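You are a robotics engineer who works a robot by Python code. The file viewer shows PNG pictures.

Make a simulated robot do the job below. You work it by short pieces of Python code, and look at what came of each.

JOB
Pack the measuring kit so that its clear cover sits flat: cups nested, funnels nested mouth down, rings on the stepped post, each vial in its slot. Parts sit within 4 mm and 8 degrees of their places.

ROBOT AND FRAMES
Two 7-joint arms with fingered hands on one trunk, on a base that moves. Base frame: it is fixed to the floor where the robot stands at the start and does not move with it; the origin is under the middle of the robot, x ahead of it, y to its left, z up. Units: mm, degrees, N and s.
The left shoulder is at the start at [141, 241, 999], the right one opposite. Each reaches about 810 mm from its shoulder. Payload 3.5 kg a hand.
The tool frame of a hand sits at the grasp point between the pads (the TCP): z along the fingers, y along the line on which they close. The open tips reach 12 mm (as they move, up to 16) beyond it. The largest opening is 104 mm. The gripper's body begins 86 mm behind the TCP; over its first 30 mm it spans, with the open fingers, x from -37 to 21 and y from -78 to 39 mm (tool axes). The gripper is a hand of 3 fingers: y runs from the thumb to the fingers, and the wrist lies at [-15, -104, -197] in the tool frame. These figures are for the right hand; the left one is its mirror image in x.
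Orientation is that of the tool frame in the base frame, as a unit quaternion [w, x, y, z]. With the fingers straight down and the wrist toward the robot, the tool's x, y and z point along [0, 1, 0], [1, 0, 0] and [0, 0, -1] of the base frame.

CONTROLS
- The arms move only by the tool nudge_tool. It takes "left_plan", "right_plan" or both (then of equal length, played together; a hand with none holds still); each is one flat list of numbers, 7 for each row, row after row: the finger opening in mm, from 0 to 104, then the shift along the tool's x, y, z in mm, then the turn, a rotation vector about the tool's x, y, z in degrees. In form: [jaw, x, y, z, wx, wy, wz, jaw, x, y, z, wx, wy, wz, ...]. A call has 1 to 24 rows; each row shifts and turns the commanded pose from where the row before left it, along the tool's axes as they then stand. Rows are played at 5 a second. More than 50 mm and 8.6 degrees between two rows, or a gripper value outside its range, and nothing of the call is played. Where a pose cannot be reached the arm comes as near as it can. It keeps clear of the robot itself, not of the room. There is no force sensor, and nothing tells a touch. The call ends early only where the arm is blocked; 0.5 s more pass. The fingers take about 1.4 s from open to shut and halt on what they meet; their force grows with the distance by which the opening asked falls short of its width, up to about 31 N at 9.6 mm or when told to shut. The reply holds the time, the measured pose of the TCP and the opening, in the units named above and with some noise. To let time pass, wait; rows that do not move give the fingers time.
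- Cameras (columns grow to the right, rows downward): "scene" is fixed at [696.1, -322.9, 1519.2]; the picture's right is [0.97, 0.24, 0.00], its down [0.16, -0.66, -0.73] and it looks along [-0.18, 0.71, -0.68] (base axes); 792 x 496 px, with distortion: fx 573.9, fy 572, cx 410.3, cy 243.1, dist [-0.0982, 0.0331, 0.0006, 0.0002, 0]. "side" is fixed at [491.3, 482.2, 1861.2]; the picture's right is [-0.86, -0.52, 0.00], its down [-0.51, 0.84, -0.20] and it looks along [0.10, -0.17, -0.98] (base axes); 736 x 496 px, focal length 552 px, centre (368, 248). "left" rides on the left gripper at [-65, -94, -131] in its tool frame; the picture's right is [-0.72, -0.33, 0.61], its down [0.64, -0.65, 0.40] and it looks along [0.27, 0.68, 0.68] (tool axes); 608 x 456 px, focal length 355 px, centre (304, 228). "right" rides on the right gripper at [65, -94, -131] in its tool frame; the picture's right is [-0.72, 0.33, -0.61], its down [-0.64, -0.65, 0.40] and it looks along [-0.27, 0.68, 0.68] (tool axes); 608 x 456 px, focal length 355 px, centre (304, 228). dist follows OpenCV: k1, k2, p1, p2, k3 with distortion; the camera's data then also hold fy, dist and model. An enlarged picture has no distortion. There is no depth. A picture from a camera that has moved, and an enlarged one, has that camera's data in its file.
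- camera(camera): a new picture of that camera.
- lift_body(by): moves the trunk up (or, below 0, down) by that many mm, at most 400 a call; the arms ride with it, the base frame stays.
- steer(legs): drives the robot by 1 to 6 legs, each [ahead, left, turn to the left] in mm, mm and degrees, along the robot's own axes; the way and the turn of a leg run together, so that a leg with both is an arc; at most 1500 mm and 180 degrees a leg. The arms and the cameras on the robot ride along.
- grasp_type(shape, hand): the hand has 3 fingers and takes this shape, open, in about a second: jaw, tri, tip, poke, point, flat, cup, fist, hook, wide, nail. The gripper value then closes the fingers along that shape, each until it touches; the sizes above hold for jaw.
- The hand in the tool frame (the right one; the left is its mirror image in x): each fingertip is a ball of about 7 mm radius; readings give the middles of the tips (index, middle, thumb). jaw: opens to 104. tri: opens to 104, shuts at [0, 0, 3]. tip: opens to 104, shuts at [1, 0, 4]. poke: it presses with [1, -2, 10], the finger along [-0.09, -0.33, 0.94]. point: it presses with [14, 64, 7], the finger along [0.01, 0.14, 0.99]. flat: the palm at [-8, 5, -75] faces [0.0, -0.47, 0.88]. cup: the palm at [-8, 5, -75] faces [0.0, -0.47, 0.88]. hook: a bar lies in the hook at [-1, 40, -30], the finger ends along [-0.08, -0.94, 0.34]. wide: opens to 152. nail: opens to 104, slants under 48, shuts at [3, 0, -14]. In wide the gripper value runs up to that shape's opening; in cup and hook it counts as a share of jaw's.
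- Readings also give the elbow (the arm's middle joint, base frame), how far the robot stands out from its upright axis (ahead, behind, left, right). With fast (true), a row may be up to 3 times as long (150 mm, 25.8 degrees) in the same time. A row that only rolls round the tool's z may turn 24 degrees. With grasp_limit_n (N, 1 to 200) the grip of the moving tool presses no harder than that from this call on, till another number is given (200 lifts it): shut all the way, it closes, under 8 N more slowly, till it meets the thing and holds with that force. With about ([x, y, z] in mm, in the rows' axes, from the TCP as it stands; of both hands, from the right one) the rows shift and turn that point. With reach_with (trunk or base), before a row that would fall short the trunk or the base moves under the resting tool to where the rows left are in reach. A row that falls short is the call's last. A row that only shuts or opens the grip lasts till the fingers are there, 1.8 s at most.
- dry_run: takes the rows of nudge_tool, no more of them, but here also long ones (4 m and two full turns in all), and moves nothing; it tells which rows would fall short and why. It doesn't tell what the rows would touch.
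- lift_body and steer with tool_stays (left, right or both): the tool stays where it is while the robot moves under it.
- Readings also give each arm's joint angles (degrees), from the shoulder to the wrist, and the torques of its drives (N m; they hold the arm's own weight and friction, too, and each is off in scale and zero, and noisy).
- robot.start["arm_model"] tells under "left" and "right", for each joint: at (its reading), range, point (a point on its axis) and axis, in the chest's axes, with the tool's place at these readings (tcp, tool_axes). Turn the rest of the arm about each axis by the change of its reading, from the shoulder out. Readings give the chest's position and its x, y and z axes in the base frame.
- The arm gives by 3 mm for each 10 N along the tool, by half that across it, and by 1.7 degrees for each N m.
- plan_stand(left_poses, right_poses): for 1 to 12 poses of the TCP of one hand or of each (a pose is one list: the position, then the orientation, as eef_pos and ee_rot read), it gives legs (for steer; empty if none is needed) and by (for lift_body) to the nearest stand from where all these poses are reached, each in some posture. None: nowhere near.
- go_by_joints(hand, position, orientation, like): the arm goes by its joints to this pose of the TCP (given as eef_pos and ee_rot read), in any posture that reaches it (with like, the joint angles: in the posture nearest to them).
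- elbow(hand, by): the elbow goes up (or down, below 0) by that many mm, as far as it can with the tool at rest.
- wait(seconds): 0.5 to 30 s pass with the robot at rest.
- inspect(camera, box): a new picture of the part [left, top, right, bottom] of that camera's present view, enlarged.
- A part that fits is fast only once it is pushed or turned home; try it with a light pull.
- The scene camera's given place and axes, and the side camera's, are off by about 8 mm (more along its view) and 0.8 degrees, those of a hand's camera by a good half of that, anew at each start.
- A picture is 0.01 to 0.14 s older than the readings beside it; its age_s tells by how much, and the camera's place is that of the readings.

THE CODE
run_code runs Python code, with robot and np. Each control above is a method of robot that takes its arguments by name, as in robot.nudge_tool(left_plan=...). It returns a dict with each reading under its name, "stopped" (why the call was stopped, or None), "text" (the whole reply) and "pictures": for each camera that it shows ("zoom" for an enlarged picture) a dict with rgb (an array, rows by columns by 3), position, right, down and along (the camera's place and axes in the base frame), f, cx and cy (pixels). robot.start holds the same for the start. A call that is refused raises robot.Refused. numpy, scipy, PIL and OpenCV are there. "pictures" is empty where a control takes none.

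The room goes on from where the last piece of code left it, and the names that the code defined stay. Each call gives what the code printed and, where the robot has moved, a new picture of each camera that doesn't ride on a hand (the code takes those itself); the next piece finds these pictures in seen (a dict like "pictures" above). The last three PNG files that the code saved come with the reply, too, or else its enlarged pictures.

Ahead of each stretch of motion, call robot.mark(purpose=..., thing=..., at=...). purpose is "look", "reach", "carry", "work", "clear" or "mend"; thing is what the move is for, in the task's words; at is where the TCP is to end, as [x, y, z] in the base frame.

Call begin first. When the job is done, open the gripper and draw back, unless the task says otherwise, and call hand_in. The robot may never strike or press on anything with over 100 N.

Request:
begin()

```text
The code runs in /workdir/runs/start0.
clock: 0.0
left_eef_pos: [392.4, 409.7, 1041.2]
left_ee_rot: [0.0, 0.708, 0.707, 0.0]
left_gripper_width: 103.7
left_shape: jaw
left_fingertips: [[-6.2, 58.1, 3.8], [11.0, 59.4, 3.8], [-0.1, -60.0, 1.9]]
left_joint angles: [38.5, 89.3, 40.2, 121.2, 101.1, -108.9, 32.7]
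left_joint torques: [3.03, 10.02, 3.38, -1.79, -0.33, 0.58, 0.02]
left_elbow: [159.1, 543.7, 1018.4]
right_eef_pos: [470.5, 50.9, 1032.2]
right_ee_rot: [-0.001, 0.707, 0.708, 0.0]
right_gripper_width: 103.9
right_shape: jaw
right_fingertips: [[6.3, 57.7, 3.2], [-11.1, 59.0, 4.1], [-0.1, -59.0, 1.9]]
right_joint angles: [132.7, 1.3, -66.1, 98.2, -101.8, 114.8, -88.7]
right_joint torques: [10.84, 1.95, 5.65, -1.44, -0.47, -0.08, 0.15]
right_elbow: [412.9, -220.6, 1127.7]
trunk travel left (down, up): [-100.0, 654.0]
robot x, y, heading: [-2.7, 2.2, -0.1]
stands out: [546.0, 240.0, 606.0, 304.0]
chest position: [122.0, 0.8, 1006.0]
chest axes: [[0.9405, 0.0, -0.3397], [0.0, 1.0, 0.0], [0.3397, 0.0, 0.9405]]
at 0 s; pictures: scene, side
```

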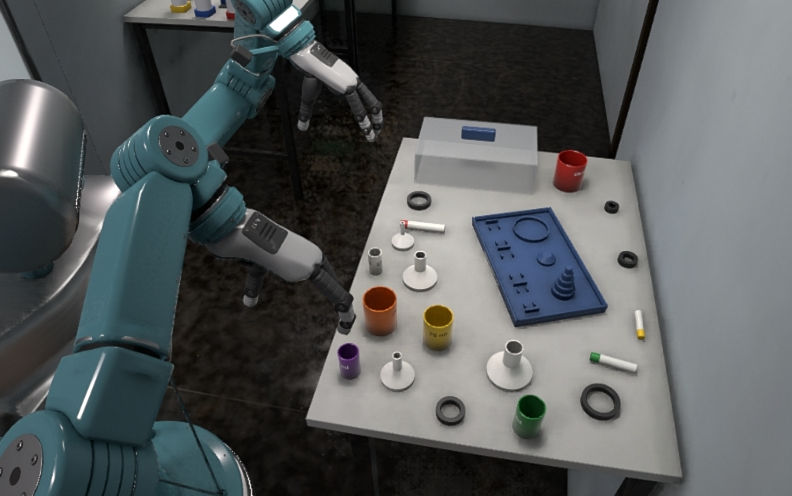

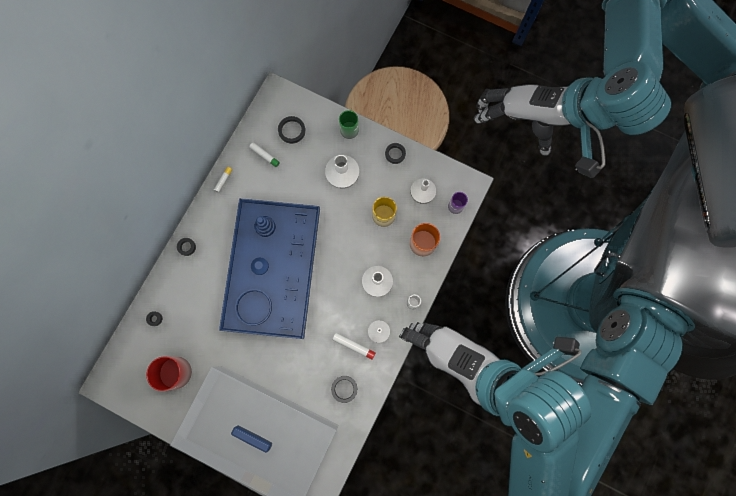

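```python
import numpy as np, json
from PIL import Image
print(robot.start.keys())
for k,v in robot.start.items():
    if k not in ('pictures','text'): print(k, v)
for k,p in robot.start['pictures'].items():
    print(k,{a:b for a,b in p.items() if a!='rgb'})
r=robot.inspect(camera='side',box=[200,180,340,350])
Image.fromarray(r['pictures']['zoom']['rgb']).save('a.png')
print({a:b for a,b in r['pictures']['zoom'].items() if a!='rgb'}, r['pictures']['zoom']['rgb'].shape)
r=robot.inspect(camera='scene',box=[455,190,635,340])
Image.fromarray(r['pictures']['zoom']['rgb']).save('b.png')
r=robot.inspect(camera='scene',box=[320,180,500,400])
Image.fromarray(r['pictures']['zoom']['rgb']).save('c.png')
print(r['text'])
```

```text
dict_keys(['stopped', 'text', 'clock', 'left_eef_pos', 'left_ee_rot', 'left_gripper_width', 'left_shape', 'left_fingertips', 'left_joint angles', 'left_joint torques', 'left_elbow', 'right_eef_pos', 'right_ee_rot', 'right_gripper_width', 'right_shape', 'right_fingertips', 'right_joint angles', 'right_joint torques', 'right_elbow', 'trunk travel left (down, up)', 'robot x, y, heading', 'stands out', 'chest position', 'chest axes', 'pictures', 'arm_model'])
stopped None
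clock 0.0
left_eef_pos [392.4, 409.7, 1041.2]
left_ee_rot [0.0, 0.708, 0.707, 0.0]
left_gripper_width 103.7
left_shape jaw
left_fingertips [[-6.2, 58.1, 3.8], [11.0, 59.4, 3.8], [-0.1, -60.0, 1.9]]
left_joint angles [38.5, 89.3, 40.2, 121.2, 101.1, -108.9, 32.7]
left_joint torques [3.03, 10.02, 3.38, -1.79, -0.33, 0.58, 0.02]
left_elbow [159.1, 543.7, 1018.4]
right_eef_pos [470.5, 50.9, 1032.2]
right_ee_rot [-0.001, 0.707, 0.708, 0.0]
right_gripper_width 103.9
right_shape jaw
right_fingertips [[6.3, 57.7, 3.2], [-11.1, 59.0, 4.1], [-0.1, -59.0, 1.9]]
right_joint angles [132.7, 1.3, -66.1, 98.2, -101.8, 114.8, -88.7]
right_joint torques [10.84, 1.95, 5.65, -1.44, -0.47, -0.08, 0.15]
right_elbow [412.9, -220.6, 1127.7]
trunk travel left (down, up) [-100.0, 654.0]
robot x, y, heading [-2.7, 2.2, -0.1]
stands out [546.0, 240.0, 606.0, 304.0]
chest position [122.0, 0.8, 1006.0]
chest axes [[0.9405, 0.0, -0.3397], [0.0, 1.0, 0.0], [0.3397, 0.0, 0.9405]]
arm_model {'left': {'at': [38.47, 89.27, 40.19, 121.16, 101.1, -108.9, 32.67], 'range': [[-66.0, 170.0], [-23.0, 147.0], [-147.0, 147.0], [2.0, 144.0], [-164.0, 164.0], [-115.0, 115.0], [-172.0, 172.0]], 'point': [[20.0, 173.5, 0.0], [20.0, 240.5, 0.0], [20.7, 331.0, -0.9], [28.1, 542.3, 25.2], [45.8, 521.6, 114.7], [76.9, 425.0, 274.5], [123.0, 424.9, 244.4]], 'axis': [[0.0, -1.0, 0.0], [0.783, 0.0, 0.6221], [-0.0079, -0.9999, 0.01], [0.9804, -0.0098, -0.1967], [-0.1643, 0.5103, -0.8441], [-0.2953, -0.842, -0.4516], [-0.8372, 0.0003, 0.5469]], 'slides': [False, False, False, False, False, False, False], 'tcp': [242.1, 409.8, 124.4], 'tool_axes': [[0.0, 1.0, -0.0004], [0.9406, 0.0001, 0.3395], [0.3395, -0.0004, -0.9406]]}, 'right': {'at': [132.75, 1.26, -66.08, 98.18, -101.81, 114.77, -88.69], 'range': [[-66.0, 170.0], [-23.0,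 147.0], [-147.0, 147.0], [2.0, 144.0], [-164.0, 164.0], [-115.0, 115.0], [-172.0, 172.0]], 'point': [[20.0, -173.5, 0.0], [20.0, -240.5, 0.0], [86.4, -242.5, 61.4], [233.9, -220.9, 213.6], [221.5, -136.9, 253.0], [152.9, 34.9, 293.1], [199.0, 34.9, 263.1]], 'axis': [[0.0, -1.0, 0.0], [0.6788, 0.0, -0.7343], [0.7342, -0.022, 0.6786], [-0.627, -0.4053, 0.6652], [-0.3622, 0.9077, 0.2117], [-0.5467, -0.0229, -0.837], [0.8373, 0.0001, -0.5468]], 'slides': [False, False, False, False, False, False, False], 'tcp': [318.1, 50.0, 143.1], 'tool_axes': [[-0.0001, 1.0, 0.0], [0.9406, 0.0, 0.3396], [0.3396, 0.0, -0.9406]]}}
scene {'position': array([ 696.1, -322.9, 1519.2]), 'right': array([0.9705, 0.2413, 0.    ]), 'down': array([ 0.1637, -0.6584, -0.7346]), 'along': array([-0.1773,  0.7129, -0.6785]), 'f': 573.9, 'cx': 410.3, 'cy': 243.1, 'fy': 572.0, 'dist': array([-0.0982,  0.0331,  0.0006,  0.0002,  0.    ]), 'model': 'radial', 'age_s': 0.126}
right {'position': array([ 375.1,  114.9, 1163.9]), 'right': array([ 0.3262, -0.7194,  0.6133]), 'down': array([-0.6534, -0.6405, -0.4037]), 'along': array([ 0.6832, -0.269 , -0.6789]), 'f': 354.6, 'cx': 304.0, 'cy': 228.0, 'age_s': 0.133}
left {'position': array([ 297.9,  344.7, 1173.7]), 'right': array([-0.3272, -0.7193, -0.6128]), 'down': array([-0.6521,  0.6412, -0.4044]), 'along': array([ 0.6839,  0.2672, -0.6788]), 'f': 354.6, 'cx': 304.0, 'cy': 228.0, 'age_s': 0.115}
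side {'position': array([ 491.3,  482.2, 1861.2]), 'right': array([-0.8565, -0.5161,  0.    ]), 'down': array([-0.5055,  0.8389, -0.2017]), 'along': array([ 0.1041, -0.1728, -0.9794]), 'f': 551.9, 'cx': 368.0, 'cy': 248.0, 'age_s': 0.139}
{'position': array([ 491.3,  482.2, 1861.2]), 'right': array([-0.8565, -0.5161,  0.    ]), 'down': array([-0.5055,  0.8389, -0.2017]), 'along': array([ 0.1041, -0.1728, -0.9794]), 'f': 1610.3, 'cx': 653.9, 'cy': 198.4, 'age_s': 0.139} (496, 736, 3)
2.24 times; it has an f, cx and cy of its own
at 0 s; pictures: a.png, b.png, c.png
```

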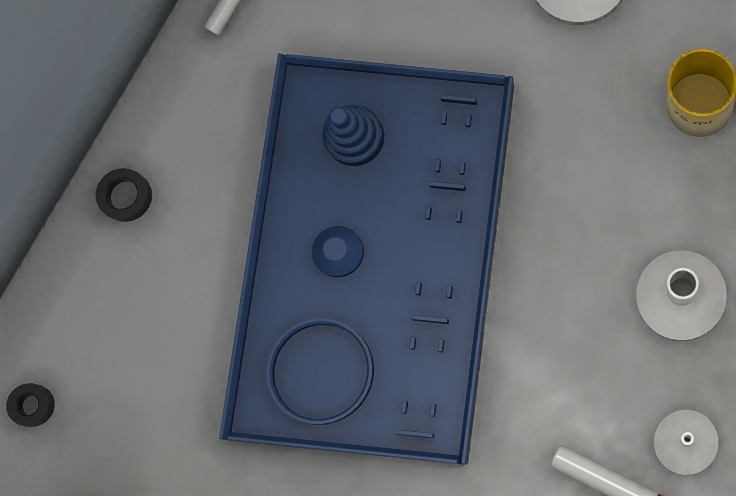

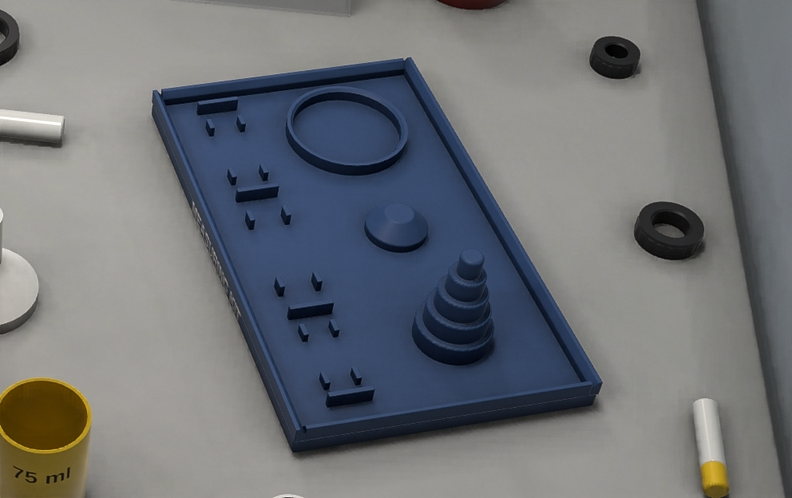

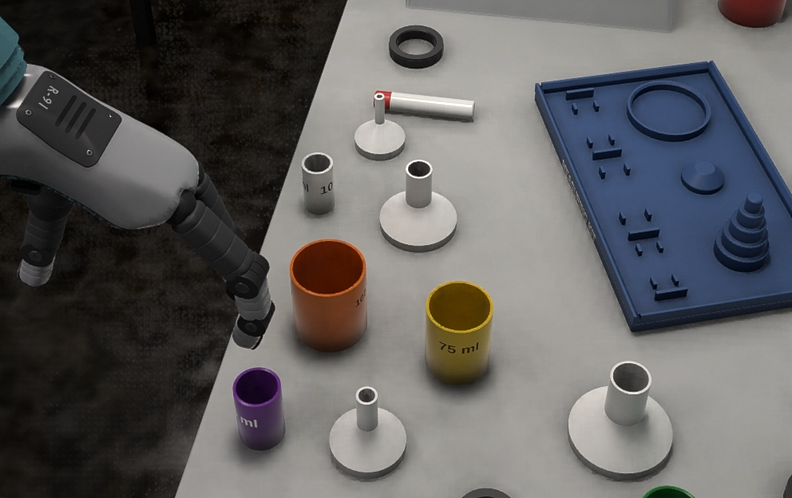

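```python
import cv2, os, pickle
from scipy.spatial.transform import Rotation as Rot
def save(p,name,scale=1):
    im=Image.fromarray(p['rgb'] if isinstance(p,dict) else p)
    if scale!=1: im=im.resize((int(im.width*scale),int(im.height*scale)),Image.LANCZOS)
    im.save(name)
def cam(c):
    r=robot.camera(camera=c); return r['pictures'][c]
def zoom(c,box):
    r=robot.inspect(camera=c,box=[int(b) for b in box]); return r['pictures']['zoom']
L0=cam('left'); R0=cam('right')
save(L0,'a.png',1.5); save(R0,'b.png',1.5)
Z=zoom('scene',[400,100,640,220]); save(Z,'c.png')
```

```text
at 0 s; pictures: a.png, b.png, c.png
```

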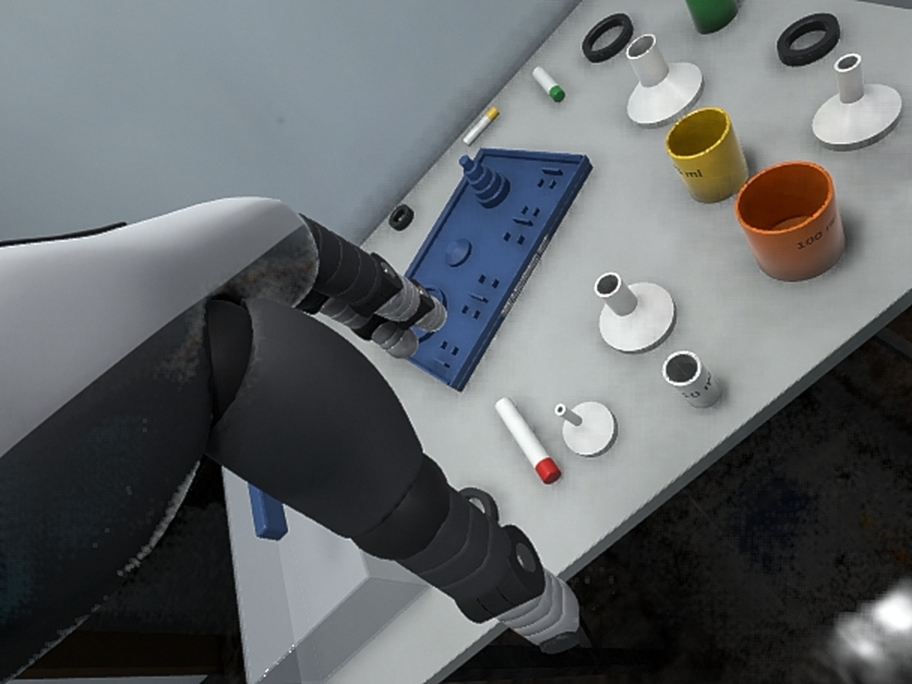

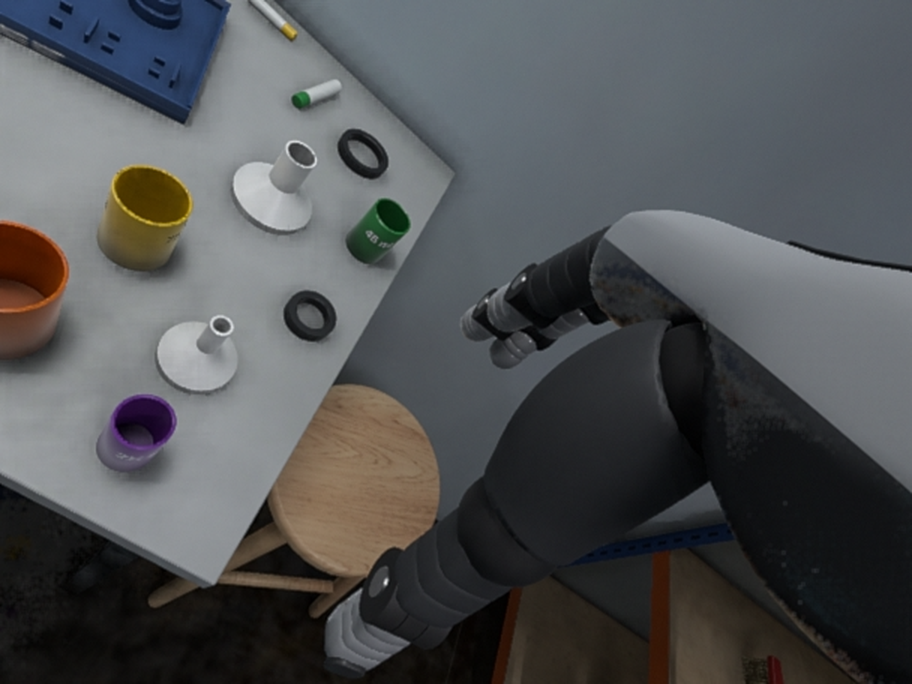

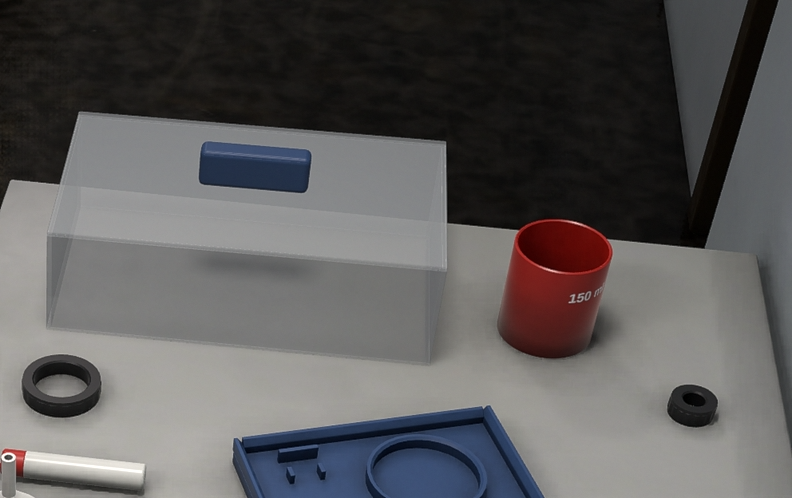

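```python
import time
def Rm(p): return np.array([p['right'],p['down'],p['along']],float)
def orth(M):
    u,s,vt=np.linalg.svd(M); return u@vt
def mosaic(c,box,scale=4):
    W,H={'scene':(792,496),'side':(736,496),'left':(608,456),'right':(608,456)}[c]
    f0={'scene':573.9,'side':551.9,'left':354.6,'right':354.6}[c]
    tw,th=W/scale,H/scale
    l,t,r,b=box
    nx=int(np.ceil((r-l)/(tw*0.92))); ny=int(np.ceil((b-t)/(th*0.92)))
    tiles=[]
    for yy in np.linspace(t,max(t,b-th),ny):
        for xx in np.linspace(l,max(l,r-tw),nx):
            tiles.append(zoom(c,[xx,yy,min(W,xx+tw),min(H,yy+th)]))
    f=f0*scale
    x0=min(-z['cx']/z['f'] for z in tiles)*f; x1=max((z['rgb'].shape[1]-z['cx'])/z['f'] for z in tiles)*f
    y0=min(-z['cy']/z['f'] for z in tiles)*f; y1=max((z['rgb'].shape[0]-z['cy'])/z['f'] for z in tiles)*f
    cx,cy=-np.floor(x0),-np.floor(y0)
    w,h=int(x1+cx),int(y1+cy)
    acc=np.zeros((h,w,3),np.float32); wt=np.zeros((h,w),np.float32)
    for z in tiles:
        s=f/z['f']
        # pixel centre convention: centre of pixel i at i+0.5
        M=np.array([[s,0,cx-s*z['cx']+0.5*s-0.5],[0,s,cy-s*z['cy']+0.5*s-0.5]])
        hh,ww=z['rgb'].shape[:2]
        wgt=np.minimum.outer(np.minimum(np.arange(hh),np.arange(hh)[::-1]),np.minimum(np.arange(ww),np.arange(ww)[::-1])).astype(np.float32)
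        wgt=np.clip(wgt-1,0,30)+1e-4
        a=cv2.warpAffine(z['rgb'].astype(np.float32),M,(w,h),flags=cv2.INTER_CUBIC,borderMode=cv2.BORDER_REPLICATE)
        g=cv2.warpAffine(wgt,M,(w,h))
        acc+=a*g[...,None]; wt+=g
    out=dict(tiles[0]); out['rgb']=np.clip(acc/np.maximum(wt,1e-6)[...,None],0,255).astype(np.uint8); out['f']=f; out['cx']=cx; out['cy']=cy
    for k in ['position','right','down','along']: out[k]=np.mean([z[k] for z in tiles],0)
    out['name']=c
    return out
t0=time.time()
MS=mosaic('side',[70,60,510,496],4)
print(time.time()-t0, MS['rgb'].shape)
MC=mosaic('scene',[295,105,700,490],4)
print(time.time()-t0, MC['rgb'].shape)
save(MS,'a.png'); save(MC,'b.png')
```

```text
20.44622778892517 (1744, 1760, 3)
48.88966917991638 (1603, 1689, 3)
at 0 s; pictures: a.png, b.png
```

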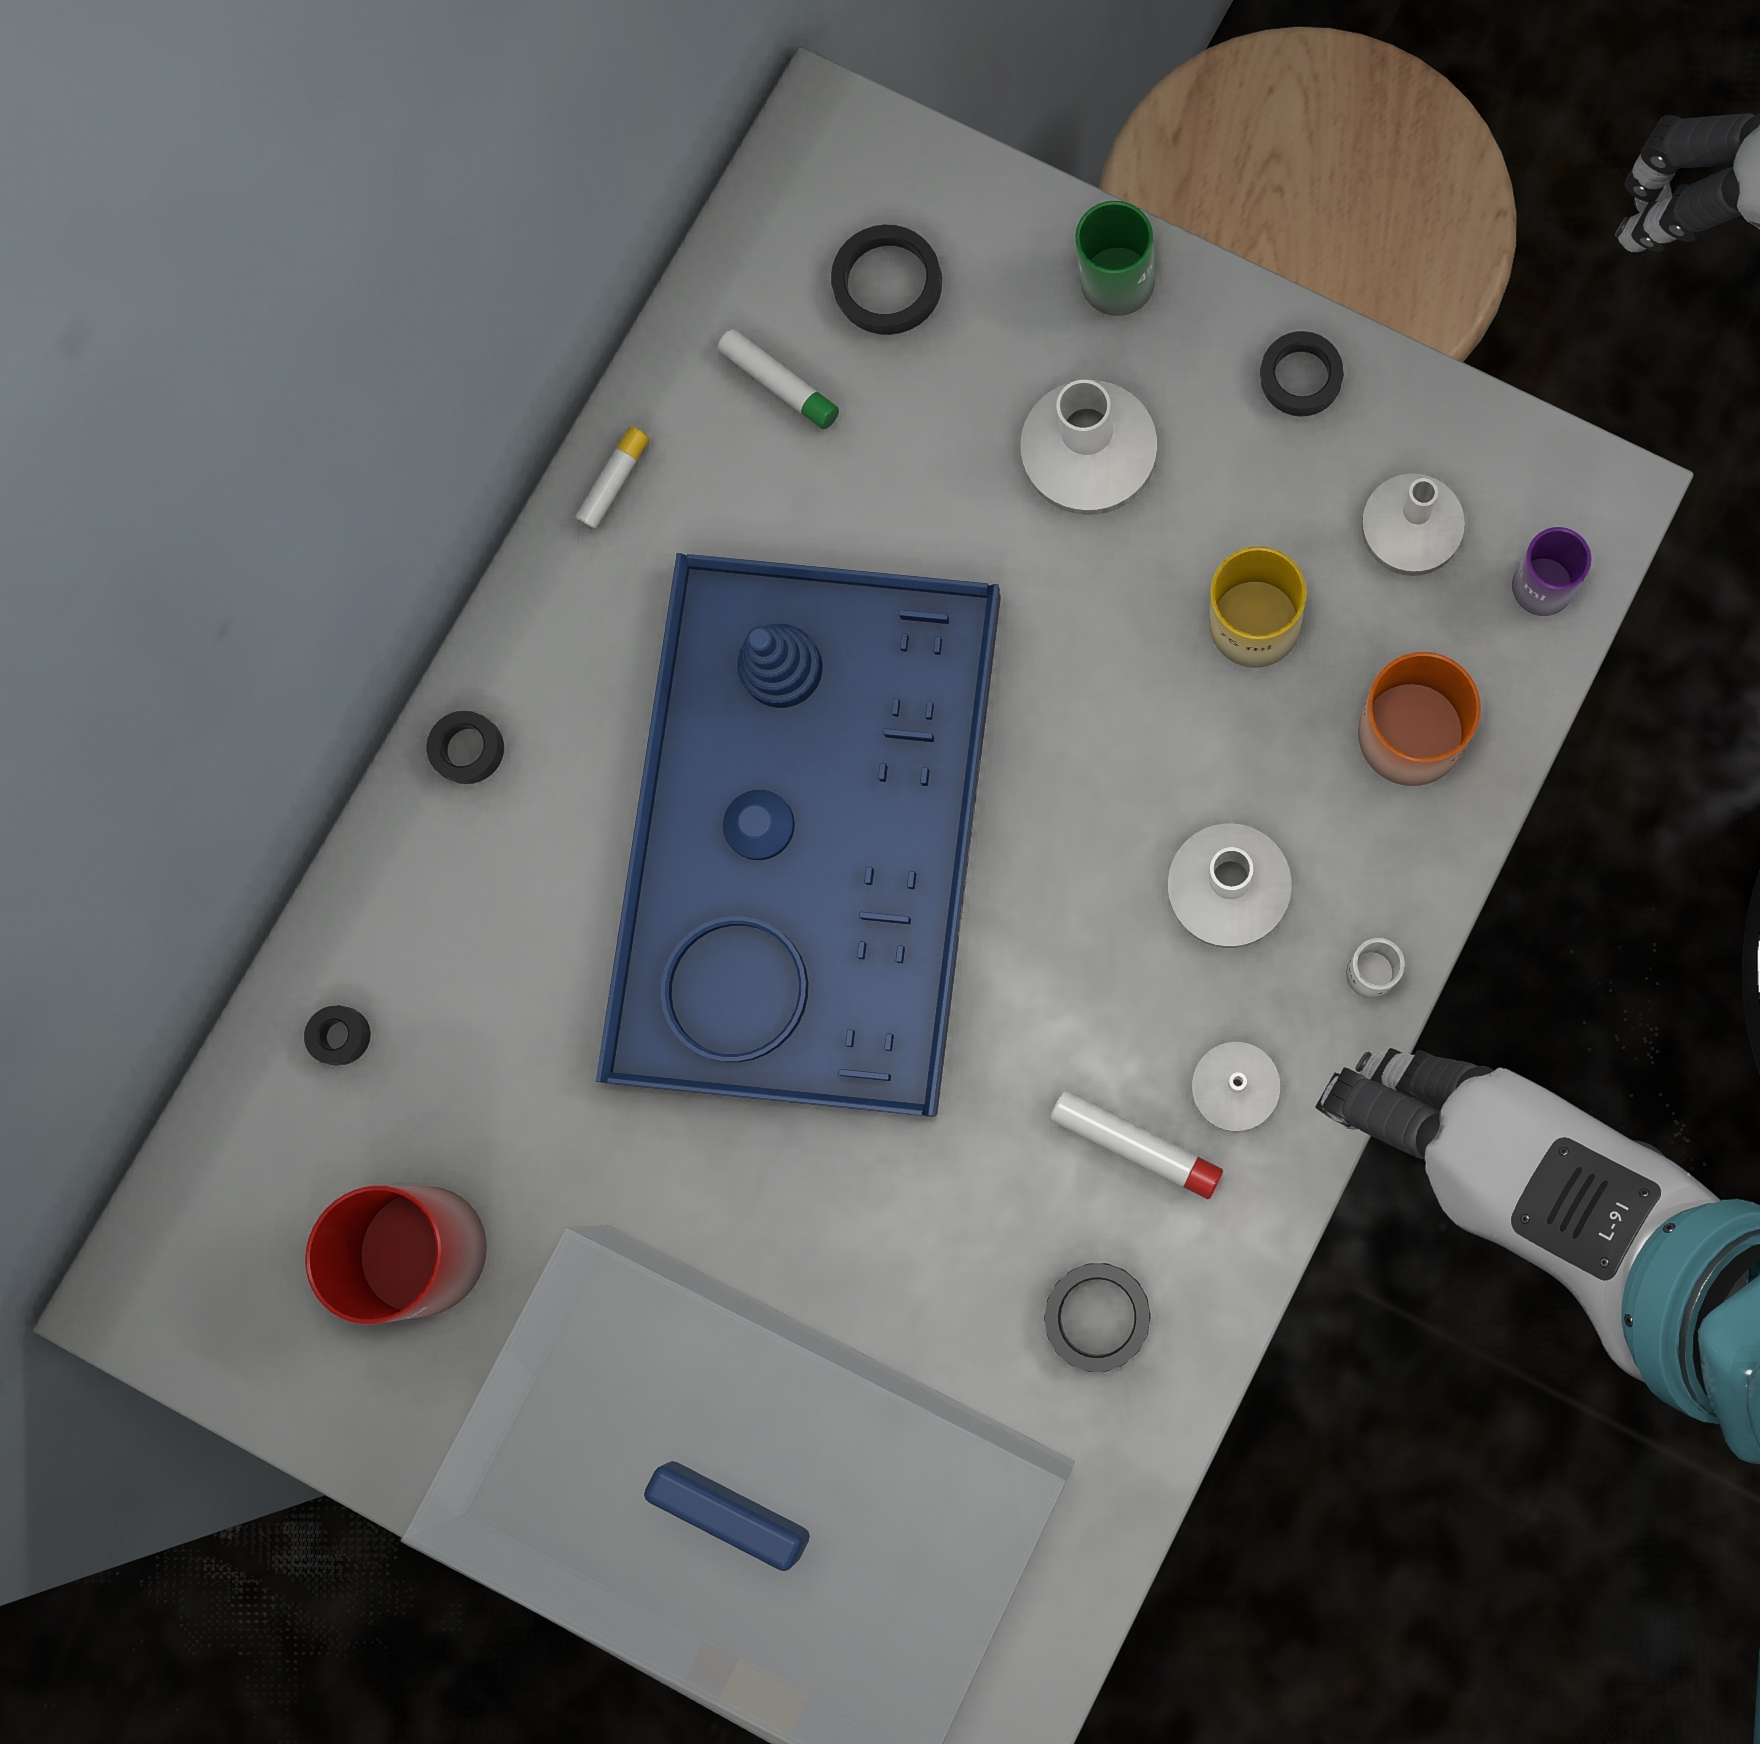

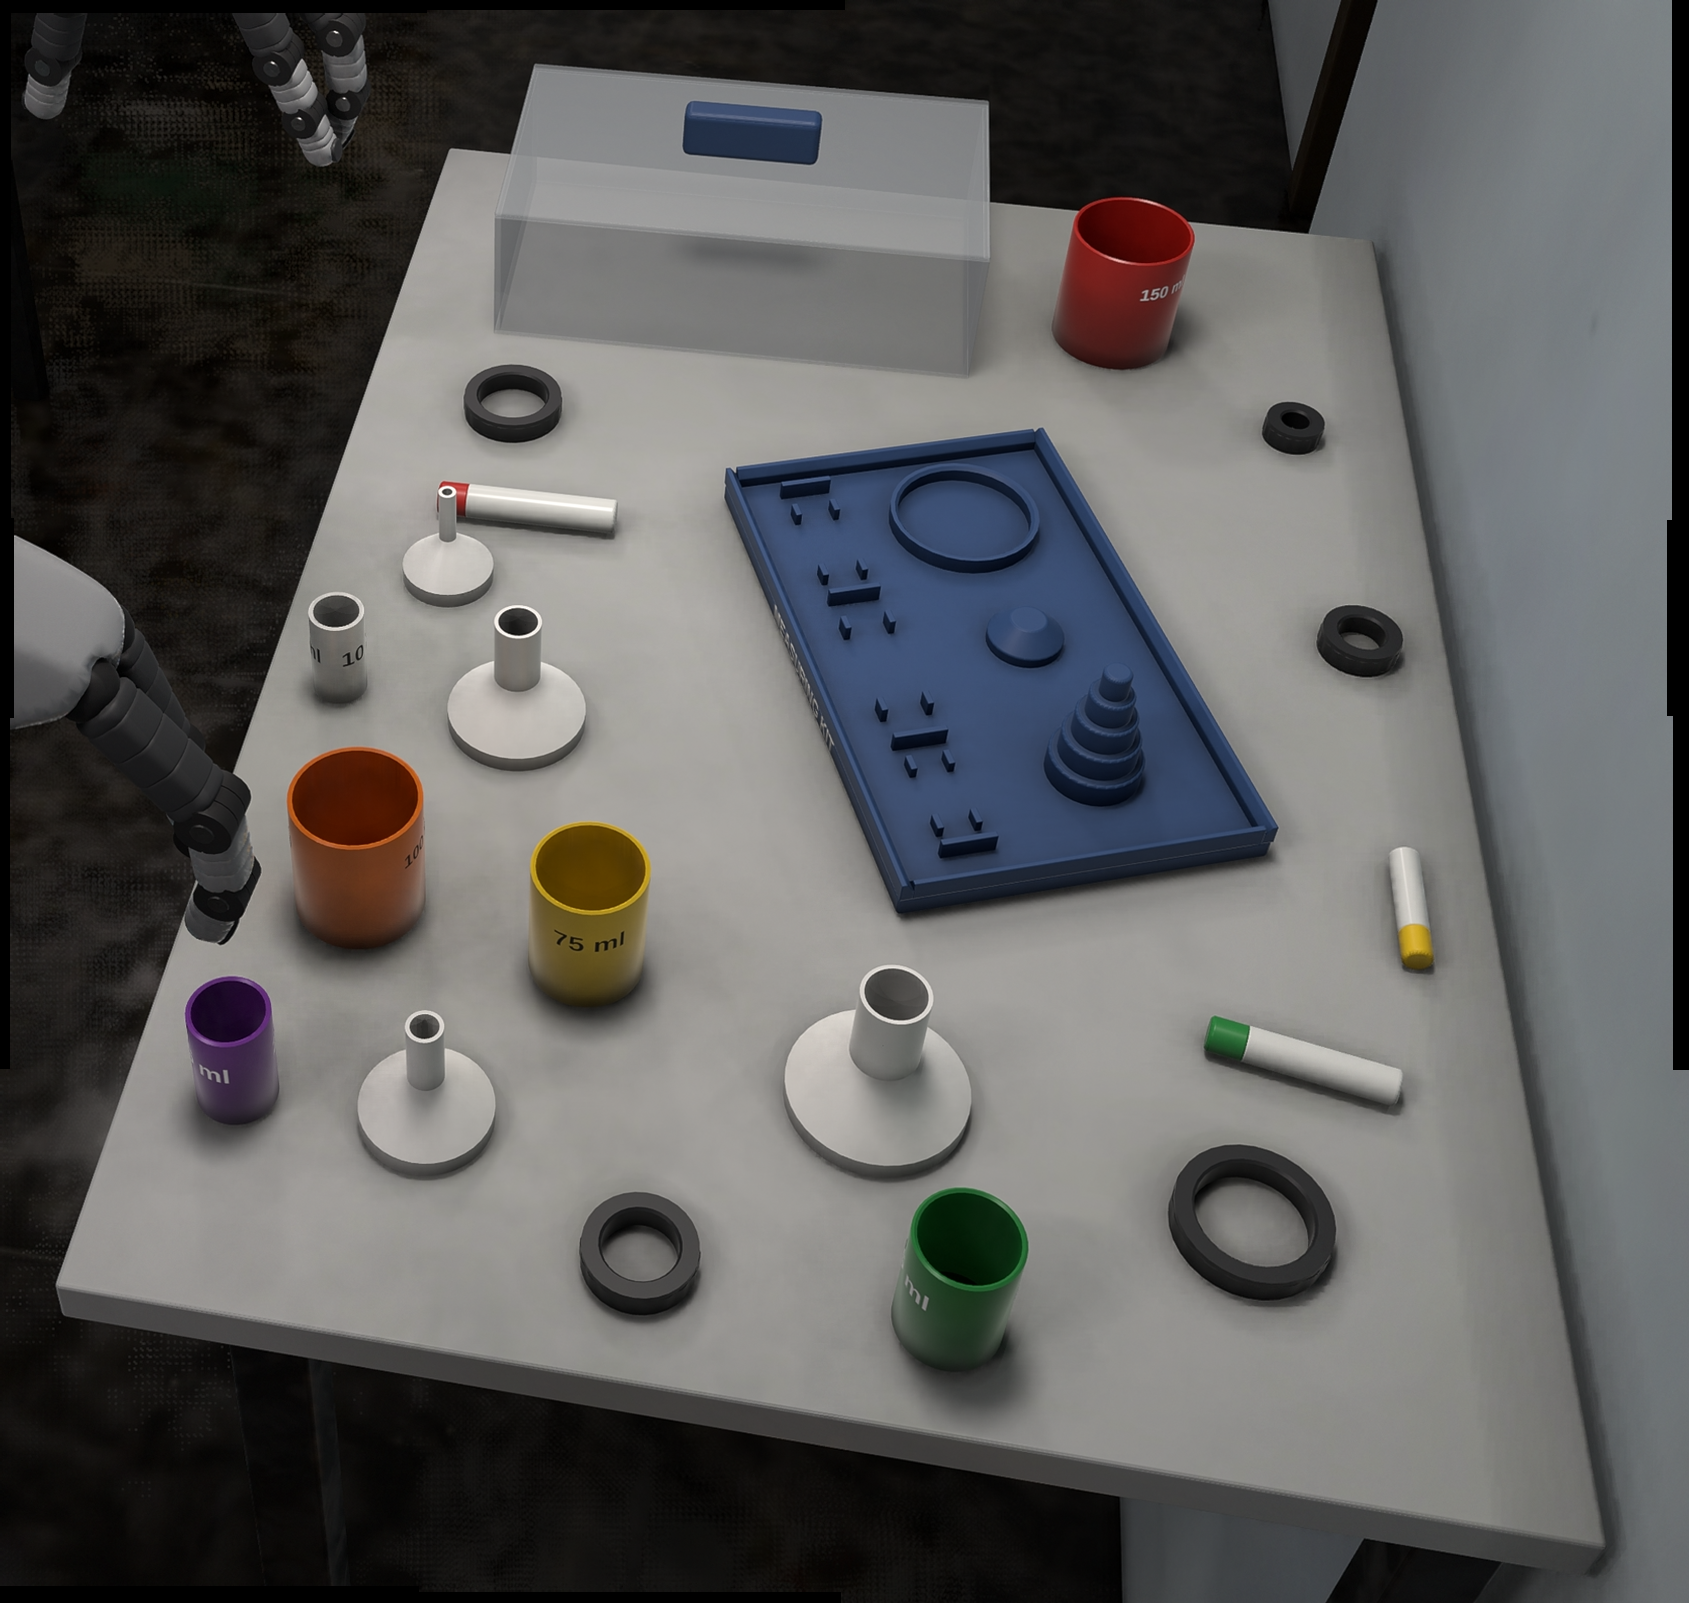

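```python
ML=mosaic('left',[230,0,608,380],3)
MR=mosaic('right',[0,0,320,410],3)
save(ML,'a.png'); save(MR,'b.png')
print(ML['rgb'].shape,MR['rgb'].shape)
pickle.dump(dict(MS=MS,MC=MC,ML=ML,MR=MR),open('mos0.pkl','wb'))
```

```text
(1141, 1136, 3) (1231, 960, 3)
at 0 s; pictures: a.png, b.png
```

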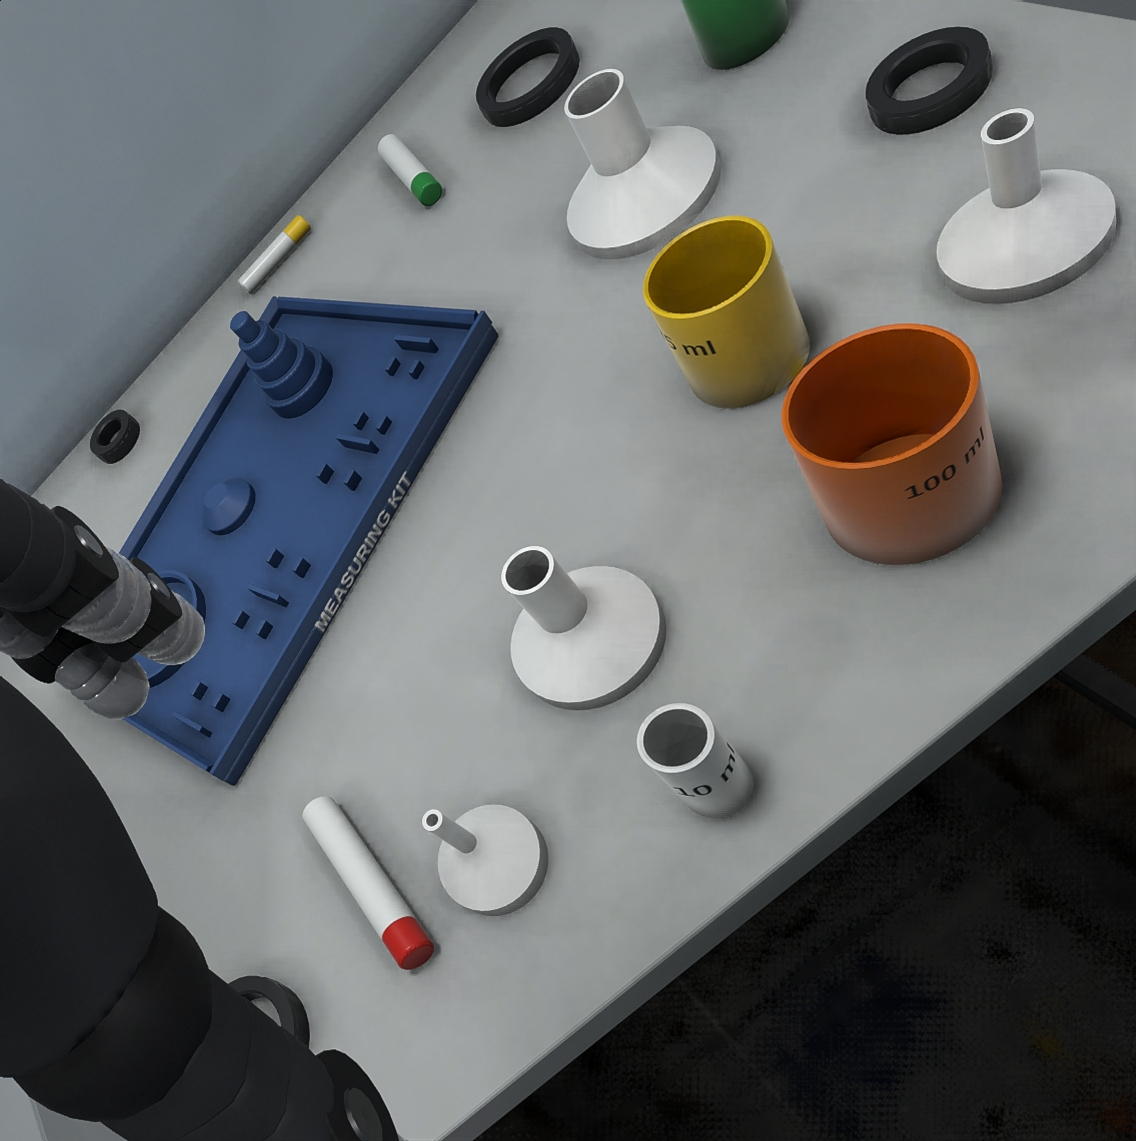

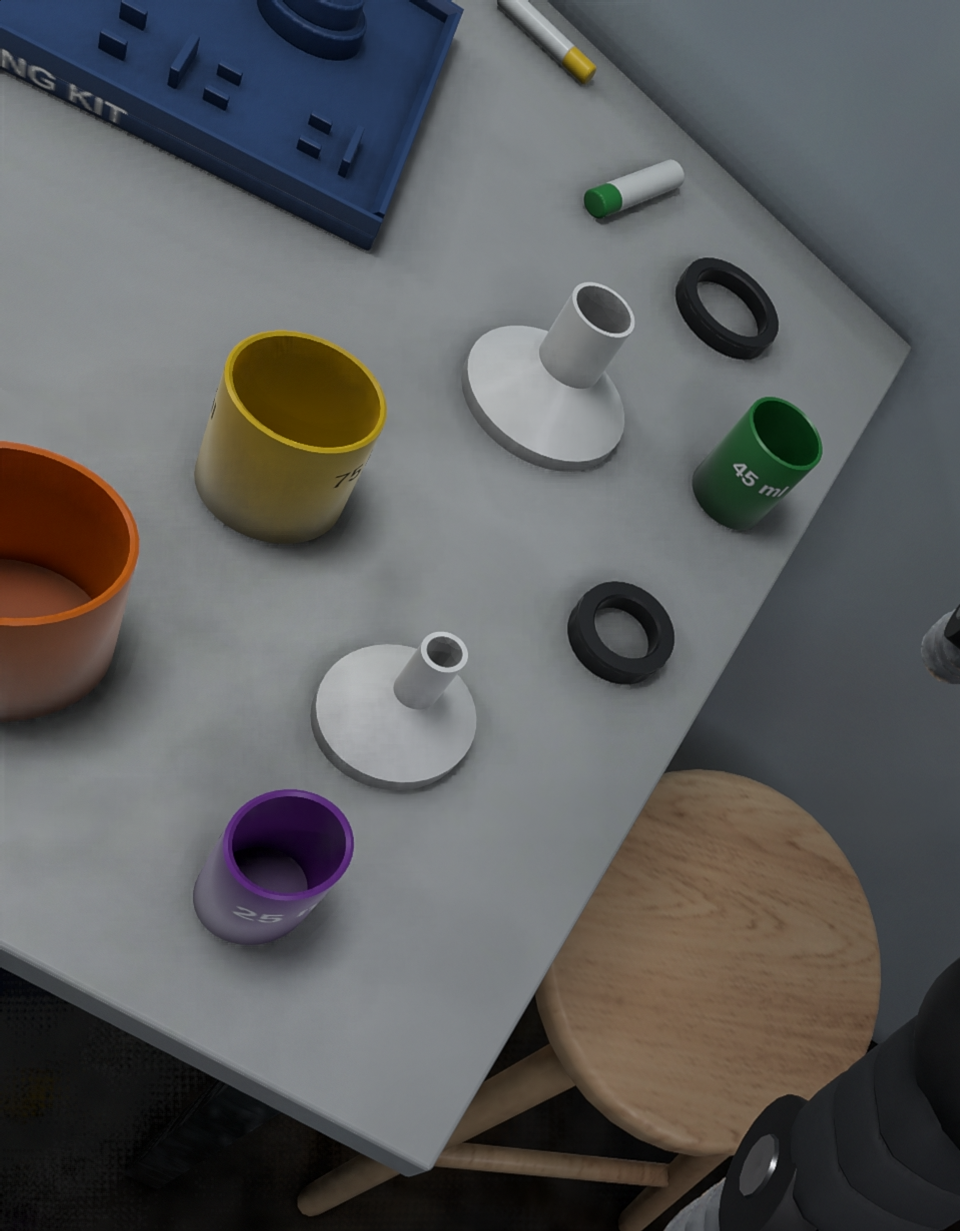

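```python
from scipy.optimize import least_squares
obs={
'f4':dict(MS=(1083.5,405),MC=(896,994),ML=(594.5,94),MR=(603,310)),
'f3':dict(MS=(1231.5,868),MC=(518,622),ML=(528,570)),
'f2':dict(MS=(1423.5,492),MC=(424.5,1026),ML=(1007.5,126),MR=(443.5,652)),
'f1':dict(MS=(1238,1081),MC=(447,491.5),ML=(432.5,820)),
'white':dict(MS=(1378.5,963.5),MC=(336,610.5),ML=(676,737)),
'purple':dict(MS=(1558.5,558),MC=(228.5,1010),MR=(288,845)),
'yellow':dict(MS=(1258.5,593),MC=(590,868),ML=(709,267),MR=(305,392)),
'orange':dict(MS=(1423.5,706.5),MC=(355.5,797.5),ML=(881,396)),
'green':dict(MS=(1114.5,237),MC=(968.5,1239),MR=(786,434)),
'red':dict(MS=(373,1255),MC=(1133,231)),
'post':dict(MS=(760,639),MC=(1118,673),ML=(240,320)),
'cone':dict(MS=(754,821),MC=(1026,618)),
'tNR':dict(MS=(1693,473),MC=(57,1281),MR=(432,1165)),
'tFR':dict(MS=(800,47),MC=(1603,1547),MR=(910,347)),
'tFL':dict(MS=(34,1329),MC=(1373,240)),
'r1':dict(MS=(336,1035),MC=(1295,420)),
'r2':dict(MS=(463,746),MC=(1361,632)),
'r3':dict(MS=(1302,371),MC=(639,1246),MR=(625,629)),
'r4':dict(MS=(1097.5,1318),MC=(513,396)),
'r5':dict(MS=(886,277),MC=(1254,1214)),
}
M0=dict(MS=MS,MC=MC,ML=ML,MR=MR)
def campose(p,corr=None):
    R=orth(Rm(p)); t=np.array(p['position'],float)
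    if corr is not None:
        t=t+R.T@corr[:3]; R=Rot.from_rotvec(np.radians(corr[3:])).as_matrix()@R
    return R,t
def proj_(p,P,corr=None):
    R,t=campose(p,corr); q=(np.asarray(P,float)-t)@R.T
    return np.stack([p['cx']+p['f']*q[...,0]/q[...,2],p['cy']+p['f']*q[...,1]/q[...,2]],-1)
def ray_(p,uv,corr=None):
    R,t=campose(p,corr); d=R.T@np.array([(uv[0]-p['cx'])/p['f'],(uv[1]-p['cy'])/p['f'],1.]); return t,d/np.linalg.norm(d)
def tri(rays):
    A=np.zeros((3,3)); b=np.zeros(3)
    for t,d in rays:
        M=np.eye(3)-np.outer(d,d); A+=M; b+=M@t
    return np.linalg.solve(A,b)
names=list(obs); cams=list(M0)
P0=np.array([tri([ray_(M0[c],uv) for c,uv in obs[n].items()]) for n in names])
sig={'MS':[5,5,8,.5,.5,.5],'MC':[5,5,8,.5,.5,.5],'ML':[3,3,4,.3,.3,.3],'MR':[3,3,4,.3,.3,.3]}
def res(x):
    C=x[:24].reshape(4,6); P=x[24:].reshape(-1,3); r=[]
    for i,n in enumerate(names):
        for c,uv in obs[n].items(): r+=list((proj_(M0[c],P[i],C[cams.index(c)])-uv)/1.5)
    for i,c in enumerate(cams): r+=list(C[i]/sig[c])
    z=[P[names.index(n),2] for n in ['tNR','tFR','tFL']]; r+=list((z-np.mean(z))/1.0)
    z=[P[names.index(n),2] for n in ['r1','r2','r3','r4','r5']]; r+=list((z-np.mean(z))/1.0)
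    return np.array(r)
s=least_squares(res,np.r_[np.zeros(24),P0.ravel()])
C=s.x[:24].reshape(4,6); P=s.x[24:].reshape(-1,3)
np.set_printoptions(precision=2,suppress=True,linewidth=160)
print(s.cost,C)
for i,n in enumerate(names): print(n,P0[i],P[i],[np.round(proj_(M0[c],P[i],C[cams.index(c)])-uv,1).tolist() for c,uv in obs[n].items()])
```

```text
11.842096054702486 [[ 5.1  -0.33  2.44  0.04 -0.12 -0.13]
 [ 1.89 -3.24 -5.83  0.37  0.15  0.11]
 [ 1.36  2.08  0.44 -0.19 -0.32 -0.24]
 [ 1.02 -2.15  1.97 -0.22 -0.11  0.16]]
f4 [723.7  187.96 865.08] [721.45 185.65 865.41] [[-0.4, 0.2], [0.3, 0.3], [0.7, -0.9], [-1.1, -0.3]]
f3 [550.87 342.18 863.73] [547.98 339.72 861.59] [[-0.2, 0.1], [0.3, -0.4], [0.5, -0.0]]
f2 [564.07 139.45 858.15] [562.46 137.56 857.67] [[-0.9, 0.0], [0.4, -0.3], [1.3, 0.1], [-0.1, -0.4]]
f1 [499.2  422.98 855.88] [496.33 420.46 854.06] [[0.0, 0.0], [0.4, -0.3], [0.3, 0.0]]
white [471.39 343.22 850.45] [468.39 340.97 848.18] [[0.2, -0.3], [0.3, -0.2], [0.1, 0.2]]
purple [492.2  133.15 850.62] [491.17 131.1  851.47] [[-0.1, 0.9], [-0.7, 0.3], [0.4, -0.4]]
yellow [605.77 222.89 858.98] [603.73 220.71 859.24] [[0.2, -0.0], [-0.5, -0.8], [-1.2, 0.5], [0.9, 1.1]]
orange [513.12 231.42 865.5 ] [509.89 228.89 862.86] [[1.1, -0.3], [-1.2, 1.0], [-1.6, -0.1]]
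green [757.7  102.87 853.14] [755.85 100.93 855.56] [[0.2, -0.4], [-0.2, 0.3], [-0.4, -0.7]]
red [784.9  684.65 869.28] [782.38 680.73 867.35] [[0.4, 0.2], [0.5, -0.1]]
post [791.37 364.43 872.47] [788.93 360.93 870.32] [[-0.3, -0.2], [-0.2, -0.2], [0.3, 0.1]]
cone [757.66 435.32 827.95] [755.12 431.68 826.24] [[1.4, 0.6], [1.4, -0.2]]
tNR [456.33  43.13 804.5 ] [455.8   40.72 803.31] [[-1.1, -0.4], [0.3, 0.2], [-0.4, 0.8]]
tFR [968.73  76.55 798.56] [966.1   74.32 802.1 ] [[0.9, -0.1], [0.5, -0.6], [0.4, -0.0]]
tFL [919.85 806.29 805.24] [917.33 801.94 802.84] [[-0.5, -0.2], [-0.6, 0.3]]
r1 [874.84 622.18 814.97] [872.43 618.1  812.9 ] [[-0.7, -0.1], [-0.7, 0.6]]
r2 [902.44 476.91 814.4 ] [900.05 472.82 812.89] [[0.1, 0.4], [0.2, 0.3]]
r3 [650.44 100.09 810.15] [649.12  97.96 812.25] [[0.3, 0.0], [-0.2, 0.0], [0.2, -0.5]]
r4 [500.19 546.89 815.53] [497.09 544.02 812.53] [[-0.0, -0.1], [-0.1, -0.1]]
r5 [857.64 166.68 813.52] [855.55 162.82 812.38] [[-0.4, -0.5], [-0.3, -0.1]]
at 0 s; pictures: none, as the robot has not moved
```

```python
from scipy.ndimage import map_coordinates, gaussian_filter
CORR={c:C[i].copy() for i,c in enumerate(cams)}
def onz(p,uv,z,corr=None):
    t,d=ray_(p,uv,corr); return t+d*(z-t[2])/d[2]
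def circ(c,r,n=72,a0=0,a1=360):
    a=np.radians(np.linspace(a0,a1,n,endpoint=(a1-a0)<360)); return np.stack([c[0]+r*np.cos(a),c[1]+r*np.sin(a),np.full(n,c[2])],-1)
def rectify(p,corr,c,z,half=40,s=8,ang=0):
    # top-down view of plane z around c; picture right = -y, up = +x  (turned by ang)
    n=int(2*half*s); g=(np.arange(n)+0.5)/s-half
    U,V=np.meshgrid(g,g); a=np.radians(ang)
    ex=np.array([np.cos(a),np.sin(a)]); ey=np.array([-np.sin(a),np.cos(a)])
    XY=np.array(c[:2])+(-V)[...,None]*ex+(-U)[...,None]*ey
    uv=proj_(p,np.dstack([XY,np.full(U.shape,z)]),corr)-0.5
    return cv2.remap(p['rgb'],uv[...,0].astype(np.float32),uv[...,1].astype(np.float32),cv2.INTER_CUBIC)
def radial(p,corr,c,rs,n=120):
    a=np.linspace(0,2*np.pi,n,endpoint=False)
    Pp=np.stack([c[0]+rs[:,None]*np.cos(a),c[1]+rs[:,None]*np.sin(a),np.full((len(rs),n),c[2])],-1)
    uv=proj_(p,Pp,corr)-0.5
    return cv2.remap(p['rgb'].astype(np.float32),uv[...,0].astype(np.float32),uv[...,1].astype(np.float32),cv2.INTER_LINEAR)
PT={n:P[i] for i,n in enumerate(names)}
from scipy.signal import find_peaks
for n in names:
    if n[0]=='t': continue
    out=[]
    for c in obs[n]:
        rs=np.arange(0.5,34,0.1); im=radial(M0[c],CORR[c],PT[n],rs)
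        g=np.linalg.norm(np.gradient(gaussian_filter(im,(1.5,0,0)),axis=0),axis=2); g=np.mean(np.minimum(g,3),1)
        pk,_=find_peaks(g,prominence=0.15); pk=sorted(pk,key=lambda i:-g[i])[:2]
        out.append((c,sorted(np.round(rs[pk],1).tolist())))
    print(n,out)
```

```text
f4 [('MS', [11.1, 12.8]), ('MC', [11.1, 12.8]), ('ML', [12.1, 13.1]), ('MR', [10.7, 12.2])]
f3 [('MS', [8.1, 9.9]), ('MC', [8.1, 9.8]), ('ML', [8.2, 9.9])]
f2 [('MS', [5.2, 6.8]), ('MC', [5.2, 6.9]), ('ML', [5.2, 6.8]), ('MR', [5.2, 7.0])]
f1 [('MS', [2.2, 3.9]), ('MC', [2.3, 3.9]), ('ML', [2.2, 3.9])]
white [('MS', [9.9, 11.8]), ('MC', [9.7, 11.8]), ('ML', [9.8, 11.9])]
purple [('MS', [13.4, 15.2]), ('MC', [13.3, 15.4]), ('MR', [13.6, 15.2])]
yellow [('MS', [20.5, 22.3]), ('MC', [20.5, 22.5]), ('ML', [21.9, 33.5]), ('MR', [19.9, 21.4])]
orange [('MS', [24.2, 26.2]), ('MC', [24.2, 26.0]), ('ML', [25.3])]
green [('MS', [17.0, 19.1]), ('MC', [17.0, 18.8]), ('MR', [16.9, 18.9])]
red [('MS', [27.6, 29.6]), ('MC', [27.6, 29.6])]
post [('MS', [4.5, 5.3]), ('MC', [5.2, 20.5]), ('ML', [6.0, 24.3])]
cone [('MS', [7.5, 17.8]), ('MC', [8.2, 25.3])]
r1 [('MS', [6.9, 14.2]), ('MC', [6.5, 14.4])]
r2 [('MS', [10.5, 17.5]), ('MC', [10.3, 17.3])]
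r3 [('MS', [13.7, 20.6]), ('MC', [14.1, 21.0]), ('MR', [13.2, 21.5])]
r4 [('MS', [17.0, 18.0]), ('MC', [17.1, 24.6])]
r5 [('MS', [20.7, 27.6]), ('MC', [20.6, 27.8])]
at 0 s; pictures: none, as the robot has not moved
```

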